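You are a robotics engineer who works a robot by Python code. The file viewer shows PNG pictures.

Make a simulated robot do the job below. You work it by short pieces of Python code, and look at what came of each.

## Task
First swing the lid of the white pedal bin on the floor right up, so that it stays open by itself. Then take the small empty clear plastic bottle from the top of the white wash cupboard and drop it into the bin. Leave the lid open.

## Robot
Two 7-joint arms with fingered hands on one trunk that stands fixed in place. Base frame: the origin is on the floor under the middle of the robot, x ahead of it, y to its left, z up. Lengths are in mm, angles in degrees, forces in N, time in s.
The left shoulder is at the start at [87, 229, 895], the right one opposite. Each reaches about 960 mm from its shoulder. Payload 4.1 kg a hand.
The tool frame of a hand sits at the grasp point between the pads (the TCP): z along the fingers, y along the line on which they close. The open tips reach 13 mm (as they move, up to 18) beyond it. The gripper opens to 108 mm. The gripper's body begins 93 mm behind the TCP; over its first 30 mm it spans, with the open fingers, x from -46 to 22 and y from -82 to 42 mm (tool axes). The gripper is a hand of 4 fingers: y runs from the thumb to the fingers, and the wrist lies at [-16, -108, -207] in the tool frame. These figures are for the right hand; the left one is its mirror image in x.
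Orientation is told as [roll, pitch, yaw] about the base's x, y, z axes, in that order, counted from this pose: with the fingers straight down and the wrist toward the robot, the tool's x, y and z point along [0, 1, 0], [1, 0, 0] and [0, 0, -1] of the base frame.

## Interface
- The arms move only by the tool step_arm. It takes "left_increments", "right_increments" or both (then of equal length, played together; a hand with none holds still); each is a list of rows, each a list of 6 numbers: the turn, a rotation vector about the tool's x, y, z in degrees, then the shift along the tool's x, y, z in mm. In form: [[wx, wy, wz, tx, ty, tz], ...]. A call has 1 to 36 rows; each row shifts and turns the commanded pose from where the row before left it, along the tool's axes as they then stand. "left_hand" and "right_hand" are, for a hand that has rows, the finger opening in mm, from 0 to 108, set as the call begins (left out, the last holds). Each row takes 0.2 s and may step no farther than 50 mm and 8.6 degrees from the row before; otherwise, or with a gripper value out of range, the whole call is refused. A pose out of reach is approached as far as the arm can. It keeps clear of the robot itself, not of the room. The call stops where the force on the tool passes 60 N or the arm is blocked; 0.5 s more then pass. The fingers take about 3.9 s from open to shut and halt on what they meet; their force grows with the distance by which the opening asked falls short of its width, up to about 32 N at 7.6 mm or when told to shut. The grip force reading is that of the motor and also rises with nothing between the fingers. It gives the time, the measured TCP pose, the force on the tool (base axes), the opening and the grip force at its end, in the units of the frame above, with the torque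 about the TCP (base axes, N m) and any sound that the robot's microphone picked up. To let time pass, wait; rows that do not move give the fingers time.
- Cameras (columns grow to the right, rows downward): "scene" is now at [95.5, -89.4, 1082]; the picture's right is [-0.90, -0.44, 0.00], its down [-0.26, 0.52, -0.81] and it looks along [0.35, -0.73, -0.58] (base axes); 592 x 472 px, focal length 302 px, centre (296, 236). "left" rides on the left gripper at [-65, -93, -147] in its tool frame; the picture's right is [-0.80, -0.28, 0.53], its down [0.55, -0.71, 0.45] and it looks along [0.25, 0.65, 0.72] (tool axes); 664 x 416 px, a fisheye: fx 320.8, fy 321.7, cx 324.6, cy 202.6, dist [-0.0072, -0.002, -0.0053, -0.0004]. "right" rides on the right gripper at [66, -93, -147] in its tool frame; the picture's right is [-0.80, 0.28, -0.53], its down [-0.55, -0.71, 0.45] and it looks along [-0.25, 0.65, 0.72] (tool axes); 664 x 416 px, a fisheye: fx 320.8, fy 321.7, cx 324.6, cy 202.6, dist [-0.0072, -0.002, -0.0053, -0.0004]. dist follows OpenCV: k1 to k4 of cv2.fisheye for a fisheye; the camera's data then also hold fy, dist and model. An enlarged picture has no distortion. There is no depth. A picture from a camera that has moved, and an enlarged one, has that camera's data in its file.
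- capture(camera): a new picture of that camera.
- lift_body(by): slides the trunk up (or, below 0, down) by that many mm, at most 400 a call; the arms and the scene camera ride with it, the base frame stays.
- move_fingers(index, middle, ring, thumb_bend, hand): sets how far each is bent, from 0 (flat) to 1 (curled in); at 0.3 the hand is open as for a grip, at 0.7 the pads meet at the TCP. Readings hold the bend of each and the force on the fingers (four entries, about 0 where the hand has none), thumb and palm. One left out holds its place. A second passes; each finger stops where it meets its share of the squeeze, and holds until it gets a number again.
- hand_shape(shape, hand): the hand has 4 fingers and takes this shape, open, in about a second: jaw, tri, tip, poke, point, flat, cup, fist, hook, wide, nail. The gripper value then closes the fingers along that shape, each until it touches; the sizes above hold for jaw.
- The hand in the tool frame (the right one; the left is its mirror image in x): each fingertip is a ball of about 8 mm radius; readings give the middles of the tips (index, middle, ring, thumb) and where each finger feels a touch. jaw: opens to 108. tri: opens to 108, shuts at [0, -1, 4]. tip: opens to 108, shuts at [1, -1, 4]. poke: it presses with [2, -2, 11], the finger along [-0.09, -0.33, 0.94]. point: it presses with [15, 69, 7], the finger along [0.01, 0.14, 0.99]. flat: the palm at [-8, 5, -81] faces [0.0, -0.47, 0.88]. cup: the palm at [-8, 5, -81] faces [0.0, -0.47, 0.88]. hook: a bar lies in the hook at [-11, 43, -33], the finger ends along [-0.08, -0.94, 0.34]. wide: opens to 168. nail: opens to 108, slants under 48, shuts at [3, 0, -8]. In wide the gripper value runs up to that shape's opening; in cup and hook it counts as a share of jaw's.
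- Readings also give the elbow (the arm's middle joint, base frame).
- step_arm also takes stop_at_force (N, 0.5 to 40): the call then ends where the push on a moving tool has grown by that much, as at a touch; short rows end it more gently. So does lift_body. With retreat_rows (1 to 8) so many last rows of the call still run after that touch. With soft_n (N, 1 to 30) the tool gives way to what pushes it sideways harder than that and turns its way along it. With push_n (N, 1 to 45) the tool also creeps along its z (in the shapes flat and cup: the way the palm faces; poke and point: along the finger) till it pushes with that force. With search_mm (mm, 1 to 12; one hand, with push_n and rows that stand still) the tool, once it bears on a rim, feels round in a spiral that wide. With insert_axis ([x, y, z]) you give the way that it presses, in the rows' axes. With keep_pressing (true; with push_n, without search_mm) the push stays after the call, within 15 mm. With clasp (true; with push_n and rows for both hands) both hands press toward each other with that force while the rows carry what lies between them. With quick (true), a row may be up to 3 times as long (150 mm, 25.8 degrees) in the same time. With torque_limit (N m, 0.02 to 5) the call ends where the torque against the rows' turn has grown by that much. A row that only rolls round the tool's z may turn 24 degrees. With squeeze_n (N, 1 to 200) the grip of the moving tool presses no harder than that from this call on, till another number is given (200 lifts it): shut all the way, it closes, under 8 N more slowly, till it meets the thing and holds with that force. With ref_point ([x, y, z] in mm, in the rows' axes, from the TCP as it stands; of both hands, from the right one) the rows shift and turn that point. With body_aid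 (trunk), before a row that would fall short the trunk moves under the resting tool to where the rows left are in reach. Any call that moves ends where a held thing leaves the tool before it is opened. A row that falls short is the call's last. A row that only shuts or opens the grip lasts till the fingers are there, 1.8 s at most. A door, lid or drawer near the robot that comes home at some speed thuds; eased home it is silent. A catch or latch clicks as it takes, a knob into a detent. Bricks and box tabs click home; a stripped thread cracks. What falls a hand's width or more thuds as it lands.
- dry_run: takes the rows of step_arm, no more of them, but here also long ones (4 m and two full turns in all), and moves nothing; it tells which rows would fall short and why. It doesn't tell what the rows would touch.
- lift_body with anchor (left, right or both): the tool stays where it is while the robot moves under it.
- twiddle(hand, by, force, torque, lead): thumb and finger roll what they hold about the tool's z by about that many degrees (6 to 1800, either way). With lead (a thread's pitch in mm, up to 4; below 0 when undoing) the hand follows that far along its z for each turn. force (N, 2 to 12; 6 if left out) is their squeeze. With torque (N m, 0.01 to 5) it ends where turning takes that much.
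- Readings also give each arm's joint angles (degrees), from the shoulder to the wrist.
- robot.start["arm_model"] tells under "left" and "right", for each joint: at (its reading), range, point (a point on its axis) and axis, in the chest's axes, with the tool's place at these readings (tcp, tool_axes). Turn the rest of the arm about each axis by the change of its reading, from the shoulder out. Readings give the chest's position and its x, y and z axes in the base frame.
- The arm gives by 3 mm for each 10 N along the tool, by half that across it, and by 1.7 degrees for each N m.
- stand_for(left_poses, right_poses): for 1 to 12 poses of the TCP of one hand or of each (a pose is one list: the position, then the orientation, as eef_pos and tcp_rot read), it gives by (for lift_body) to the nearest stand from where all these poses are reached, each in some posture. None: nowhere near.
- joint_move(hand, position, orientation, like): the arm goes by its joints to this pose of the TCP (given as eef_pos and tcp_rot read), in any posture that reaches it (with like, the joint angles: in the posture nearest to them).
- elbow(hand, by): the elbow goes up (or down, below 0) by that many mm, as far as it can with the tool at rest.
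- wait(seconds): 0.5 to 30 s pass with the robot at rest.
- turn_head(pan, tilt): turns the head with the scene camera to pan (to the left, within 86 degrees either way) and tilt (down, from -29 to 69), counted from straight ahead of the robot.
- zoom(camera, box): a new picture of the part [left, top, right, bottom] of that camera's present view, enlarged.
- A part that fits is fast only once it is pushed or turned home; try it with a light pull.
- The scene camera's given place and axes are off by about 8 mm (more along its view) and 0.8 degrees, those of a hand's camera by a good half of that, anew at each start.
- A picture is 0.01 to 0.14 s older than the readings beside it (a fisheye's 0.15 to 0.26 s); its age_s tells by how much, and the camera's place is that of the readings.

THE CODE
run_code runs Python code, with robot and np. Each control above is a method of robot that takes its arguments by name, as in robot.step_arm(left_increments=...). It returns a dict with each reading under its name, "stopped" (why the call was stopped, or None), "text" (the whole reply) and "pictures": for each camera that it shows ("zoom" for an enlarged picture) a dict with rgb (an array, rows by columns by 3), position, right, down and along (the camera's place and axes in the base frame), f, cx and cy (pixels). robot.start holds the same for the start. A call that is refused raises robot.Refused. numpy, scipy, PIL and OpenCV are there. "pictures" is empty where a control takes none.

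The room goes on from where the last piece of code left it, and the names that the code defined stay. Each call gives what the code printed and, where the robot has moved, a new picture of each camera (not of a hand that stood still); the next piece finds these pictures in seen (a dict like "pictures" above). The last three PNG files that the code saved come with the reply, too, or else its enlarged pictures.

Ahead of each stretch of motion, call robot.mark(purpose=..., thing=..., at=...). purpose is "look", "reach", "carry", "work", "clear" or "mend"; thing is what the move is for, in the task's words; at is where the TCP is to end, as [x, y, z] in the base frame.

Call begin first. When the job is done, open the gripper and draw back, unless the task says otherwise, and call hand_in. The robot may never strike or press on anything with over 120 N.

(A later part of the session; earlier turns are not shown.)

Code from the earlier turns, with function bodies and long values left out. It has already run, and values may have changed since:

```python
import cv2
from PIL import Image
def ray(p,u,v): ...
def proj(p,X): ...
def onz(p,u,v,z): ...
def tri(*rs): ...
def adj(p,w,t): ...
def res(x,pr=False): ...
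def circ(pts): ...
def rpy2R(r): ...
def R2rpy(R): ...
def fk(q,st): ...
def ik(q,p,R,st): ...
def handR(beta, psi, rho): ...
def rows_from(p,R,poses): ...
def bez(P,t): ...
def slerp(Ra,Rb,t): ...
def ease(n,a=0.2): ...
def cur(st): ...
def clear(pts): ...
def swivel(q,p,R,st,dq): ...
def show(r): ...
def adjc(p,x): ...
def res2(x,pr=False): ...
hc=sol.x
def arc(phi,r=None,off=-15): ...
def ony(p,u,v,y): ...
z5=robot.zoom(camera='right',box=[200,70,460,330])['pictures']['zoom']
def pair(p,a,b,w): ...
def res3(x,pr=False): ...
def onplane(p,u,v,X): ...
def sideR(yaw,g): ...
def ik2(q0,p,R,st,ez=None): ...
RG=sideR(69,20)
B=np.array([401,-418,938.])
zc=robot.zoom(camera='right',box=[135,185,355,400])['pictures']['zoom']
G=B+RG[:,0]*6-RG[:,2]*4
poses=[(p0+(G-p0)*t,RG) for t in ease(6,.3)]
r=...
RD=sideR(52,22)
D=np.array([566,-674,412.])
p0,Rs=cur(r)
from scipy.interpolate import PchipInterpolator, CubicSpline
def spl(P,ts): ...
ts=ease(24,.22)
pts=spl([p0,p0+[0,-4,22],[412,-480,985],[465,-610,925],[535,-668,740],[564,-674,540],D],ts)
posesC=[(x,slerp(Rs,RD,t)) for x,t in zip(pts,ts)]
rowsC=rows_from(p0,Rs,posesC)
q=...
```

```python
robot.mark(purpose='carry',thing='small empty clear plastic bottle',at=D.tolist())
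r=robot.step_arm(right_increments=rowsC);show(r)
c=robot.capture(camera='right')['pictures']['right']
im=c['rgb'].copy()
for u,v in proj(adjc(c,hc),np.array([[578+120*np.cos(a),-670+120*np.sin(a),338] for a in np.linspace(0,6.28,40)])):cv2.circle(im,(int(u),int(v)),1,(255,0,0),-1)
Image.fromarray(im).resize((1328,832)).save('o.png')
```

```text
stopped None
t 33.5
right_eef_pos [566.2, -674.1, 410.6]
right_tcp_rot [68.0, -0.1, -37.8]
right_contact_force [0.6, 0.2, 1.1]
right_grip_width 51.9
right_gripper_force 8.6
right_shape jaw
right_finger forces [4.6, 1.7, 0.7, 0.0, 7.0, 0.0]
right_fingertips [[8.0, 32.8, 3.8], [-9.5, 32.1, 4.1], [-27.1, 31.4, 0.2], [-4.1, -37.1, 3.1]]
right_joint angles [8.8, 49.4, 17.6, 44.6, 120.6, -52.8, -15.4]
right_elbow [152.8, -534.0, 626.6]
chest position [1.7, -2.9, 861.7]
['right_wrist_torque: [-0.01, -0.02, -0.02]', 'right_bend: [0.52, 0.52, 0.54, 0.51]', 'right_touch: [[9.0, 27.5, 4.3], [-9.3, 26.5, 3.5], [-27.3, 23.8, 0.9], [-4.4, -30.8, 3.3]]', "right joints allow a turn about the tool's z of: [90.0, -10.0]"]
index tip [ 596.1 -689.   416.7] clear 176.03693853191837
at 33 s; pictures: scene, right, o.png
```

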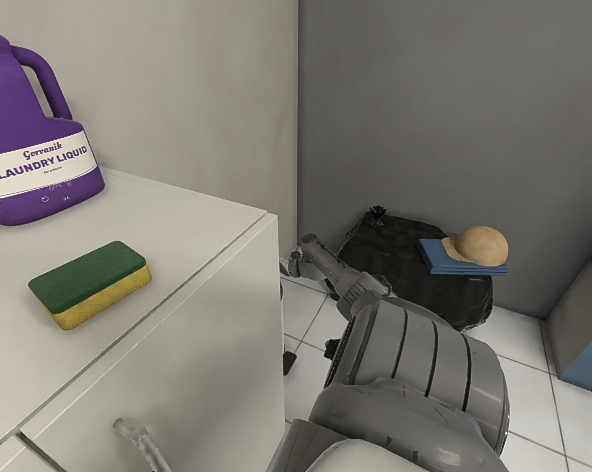

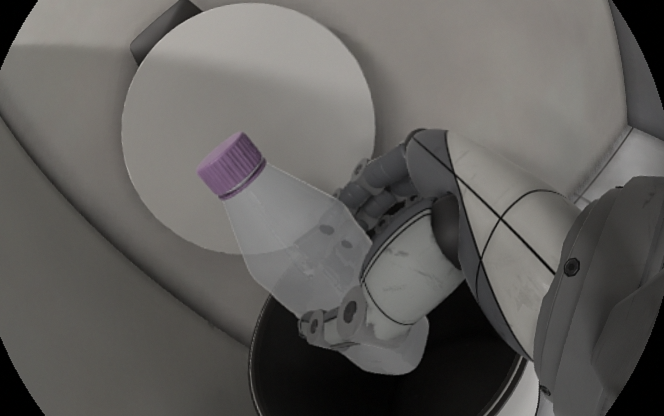

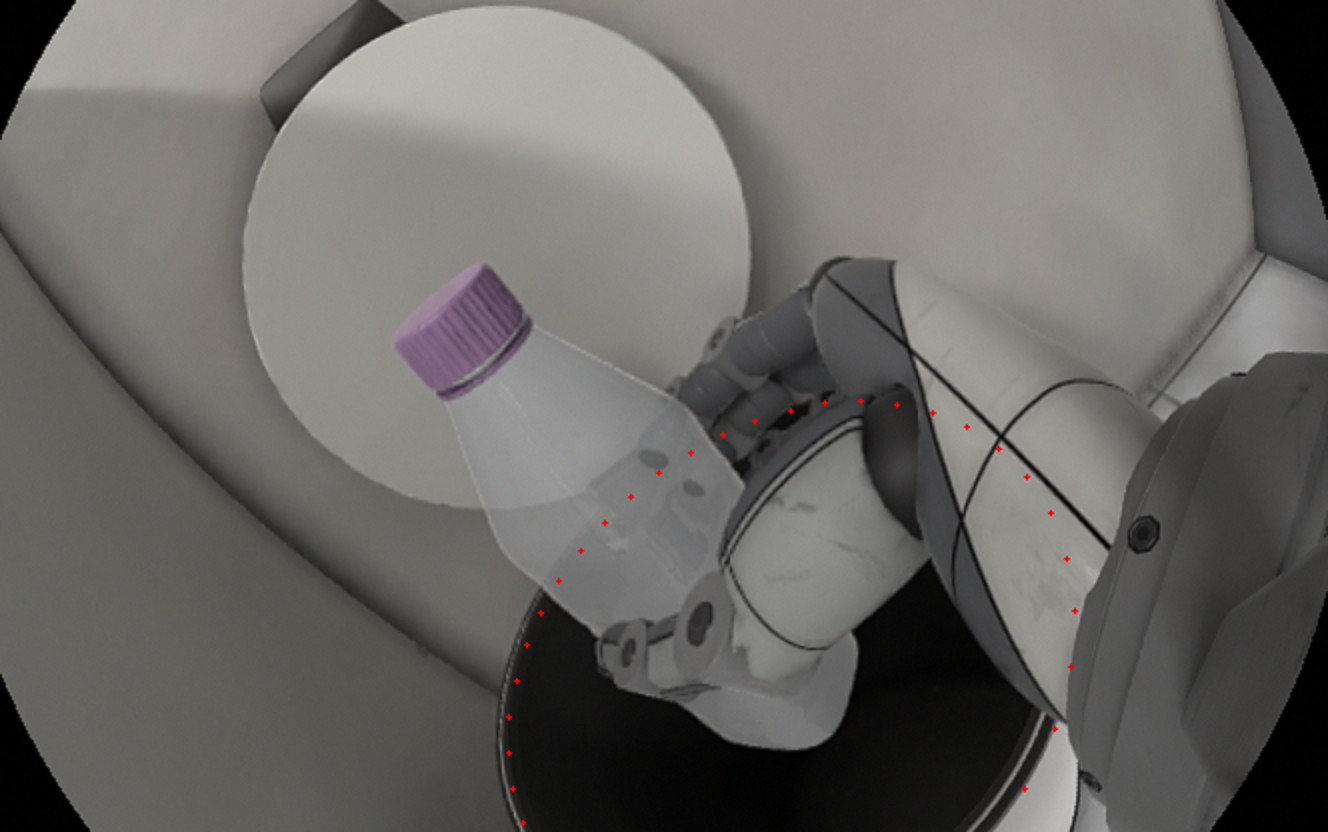

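```python
E=np.array([495,-690,700.]);RE=rpy2R([42,0,-35])
robot.mark(purpose='clear',thing='small empty clear plastic bottle',at=E.tolist())
r=robot.step_arm(right_increments=[[0]*6],right_hand=100);show(r)
if max(r['right_finger forces'])<0.5 and r['right_grip_width']>80:
    p0,Rs=cur(r)
    poses=[(bez([p0,[545,-680,560],E],t),slerp(Rs,RE,t)) for t in ease(10,.3)]
    r=robot.step_arm(right_increments=rows_from(p0,Rs,poses));show(r)
c=robot.capture(camera='right')['pictures']['right']
u,v=proj(c,np.array([590,-670,380.]))[0]
ze=robot.zoom(camera='right',box=[int(u-130),int(max(0,v-150)),int(u+130),int(min(416,v+110))])['pictures']['zoom']
```

```text
stopped None
t 35.3
right_eef_pos [566.6, -674.2, 410.6]
right_tcp_rot [68.0, 0.0, -37.8]
right_contact_force [-0.5, 0.5, 0.6]
right_grip_width 100.7
right_gripper_force 0.0
right_shape jaw
right_finger forces [0.0, 0.1, 0.0, 0.0, 0.0, 0.0]
right_fingertips [[9.2, 57.8, 4.3], [-9.1, 57.4, 4.1], [-28.1, 58.0, 0.7], [-7.4, -56.7, 3.4]]
right_joint angles [8.8, 49.4, 17.5, 44.6, 120.6, -52.8, -15.4]
right_elbow [152.8, -534.0, 626.6]
chest position [1.7, -2.9, 861.7]
['right_mean force: [0.22, 0.11, 0.0]', 'right_wrist_torque: [0.0, 0.03, -0.02]', 'right_bend: [0.33, 0.33, 0.33, 0.32]', "right joints allow a turn about the tool's z of: [90.0, -10.0]", 'heard: thud']
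index tip [ 616.8 -703.8  417.5] clear 175.98315973831015
stopped None
t 37.8
right_eef_pos [493.2, -687.6, 701.6]
right_tcp_rot [42.2, 0.2, -34.9]
right_contact_force [-1.2, 0.6, 0.9]
right_grip_width 100.7
right_gripper_force 0.0
right_shape jaw
right_finger forces [0.0, 0.0, 0.0, 0.0, 0.1, 0.1]
right_fingertips [[8.8, 57.2, 3.8], [-9.1, 57.4, 4.1], [-28.1, 58.0, 0.7], [-7.4, -56.7, 3.4]]
right_joint angles [-47.3, 90.2, 40.0, 96.1, 114.9, -33.2, 31.2]
right_elbow [2.2, -613.3, 899.2]
chest position [2.5, -1.5, 860.1]
['right_wrist_torque: [-0.03, 0.02, 0.0]', 'right_bend: [0.33, 0.33, 0.33, 0.33]', "right joints allow a turn about the tool's z of: [110.0, -100.0]"]
index tip [ 545.3 -712.9  704.5] clear 270.32616142027354
at 38 s; pictures: scene, right, 057_zoom.png
```

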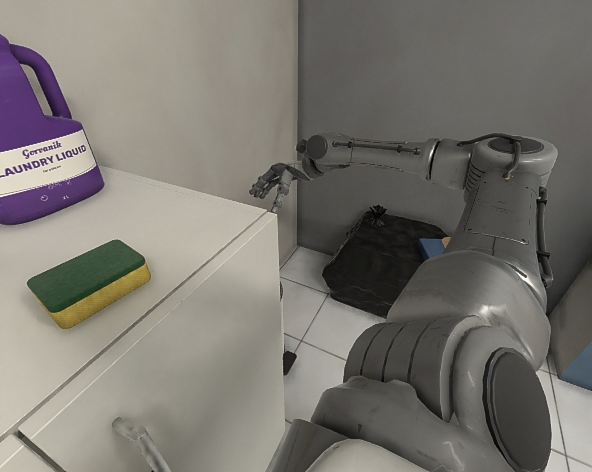

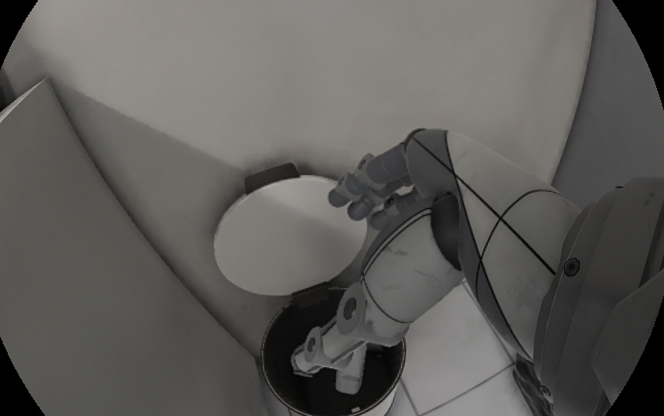

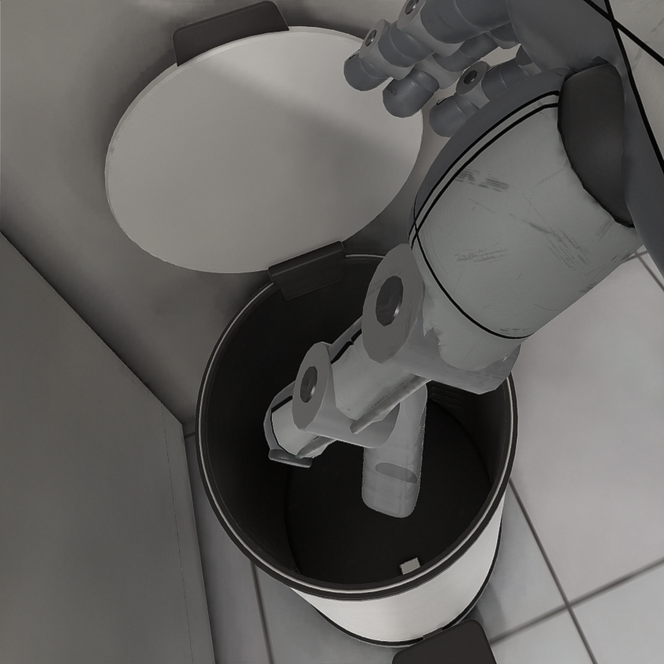

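```python
zec=adjc(ze,hc)
print(tri(ray(zec,178,66),ray(adjc(z5,hc),263,390)),tri(ray(zec,289,30),ray(adjc(z5,hc),392,206)))
print(circ([onz(zec,*uv,338) for uv in [(196,440),(225,530),(290,585),(360,600),(440,574),(495,505),(517,420),(220,338)]])[:2],onz(zec,390,505,30))
```

```text
(array([ 809.7, -624.4,  515.6]), [0.1, 0.1]) (array([ 739.3, -713.5,  571.6]), [0.6, 0.6])
(array([ 578.8, -671.3]), np.float64(123.29190130769109)) [ 568.8 -670.5   30. ]
at 38 s; pictures: none, as the robot has not moved
```

```python
print(pair(zec,(178,66),(289,30),77),proj(zec,np.array([[722,-631.2,584.6],[721.9,-708.2,584.5]])))
```

```text
(array([ 724.6, -634.9,  584.8]), array([ 724.3, -711.9,  584.5])) [[173.3  70.4]
 [284.8  33.8]]
at 38 s; pictures: none, as the robot has not moved
```

Request:
hand_in()

```text
Handed in.
```

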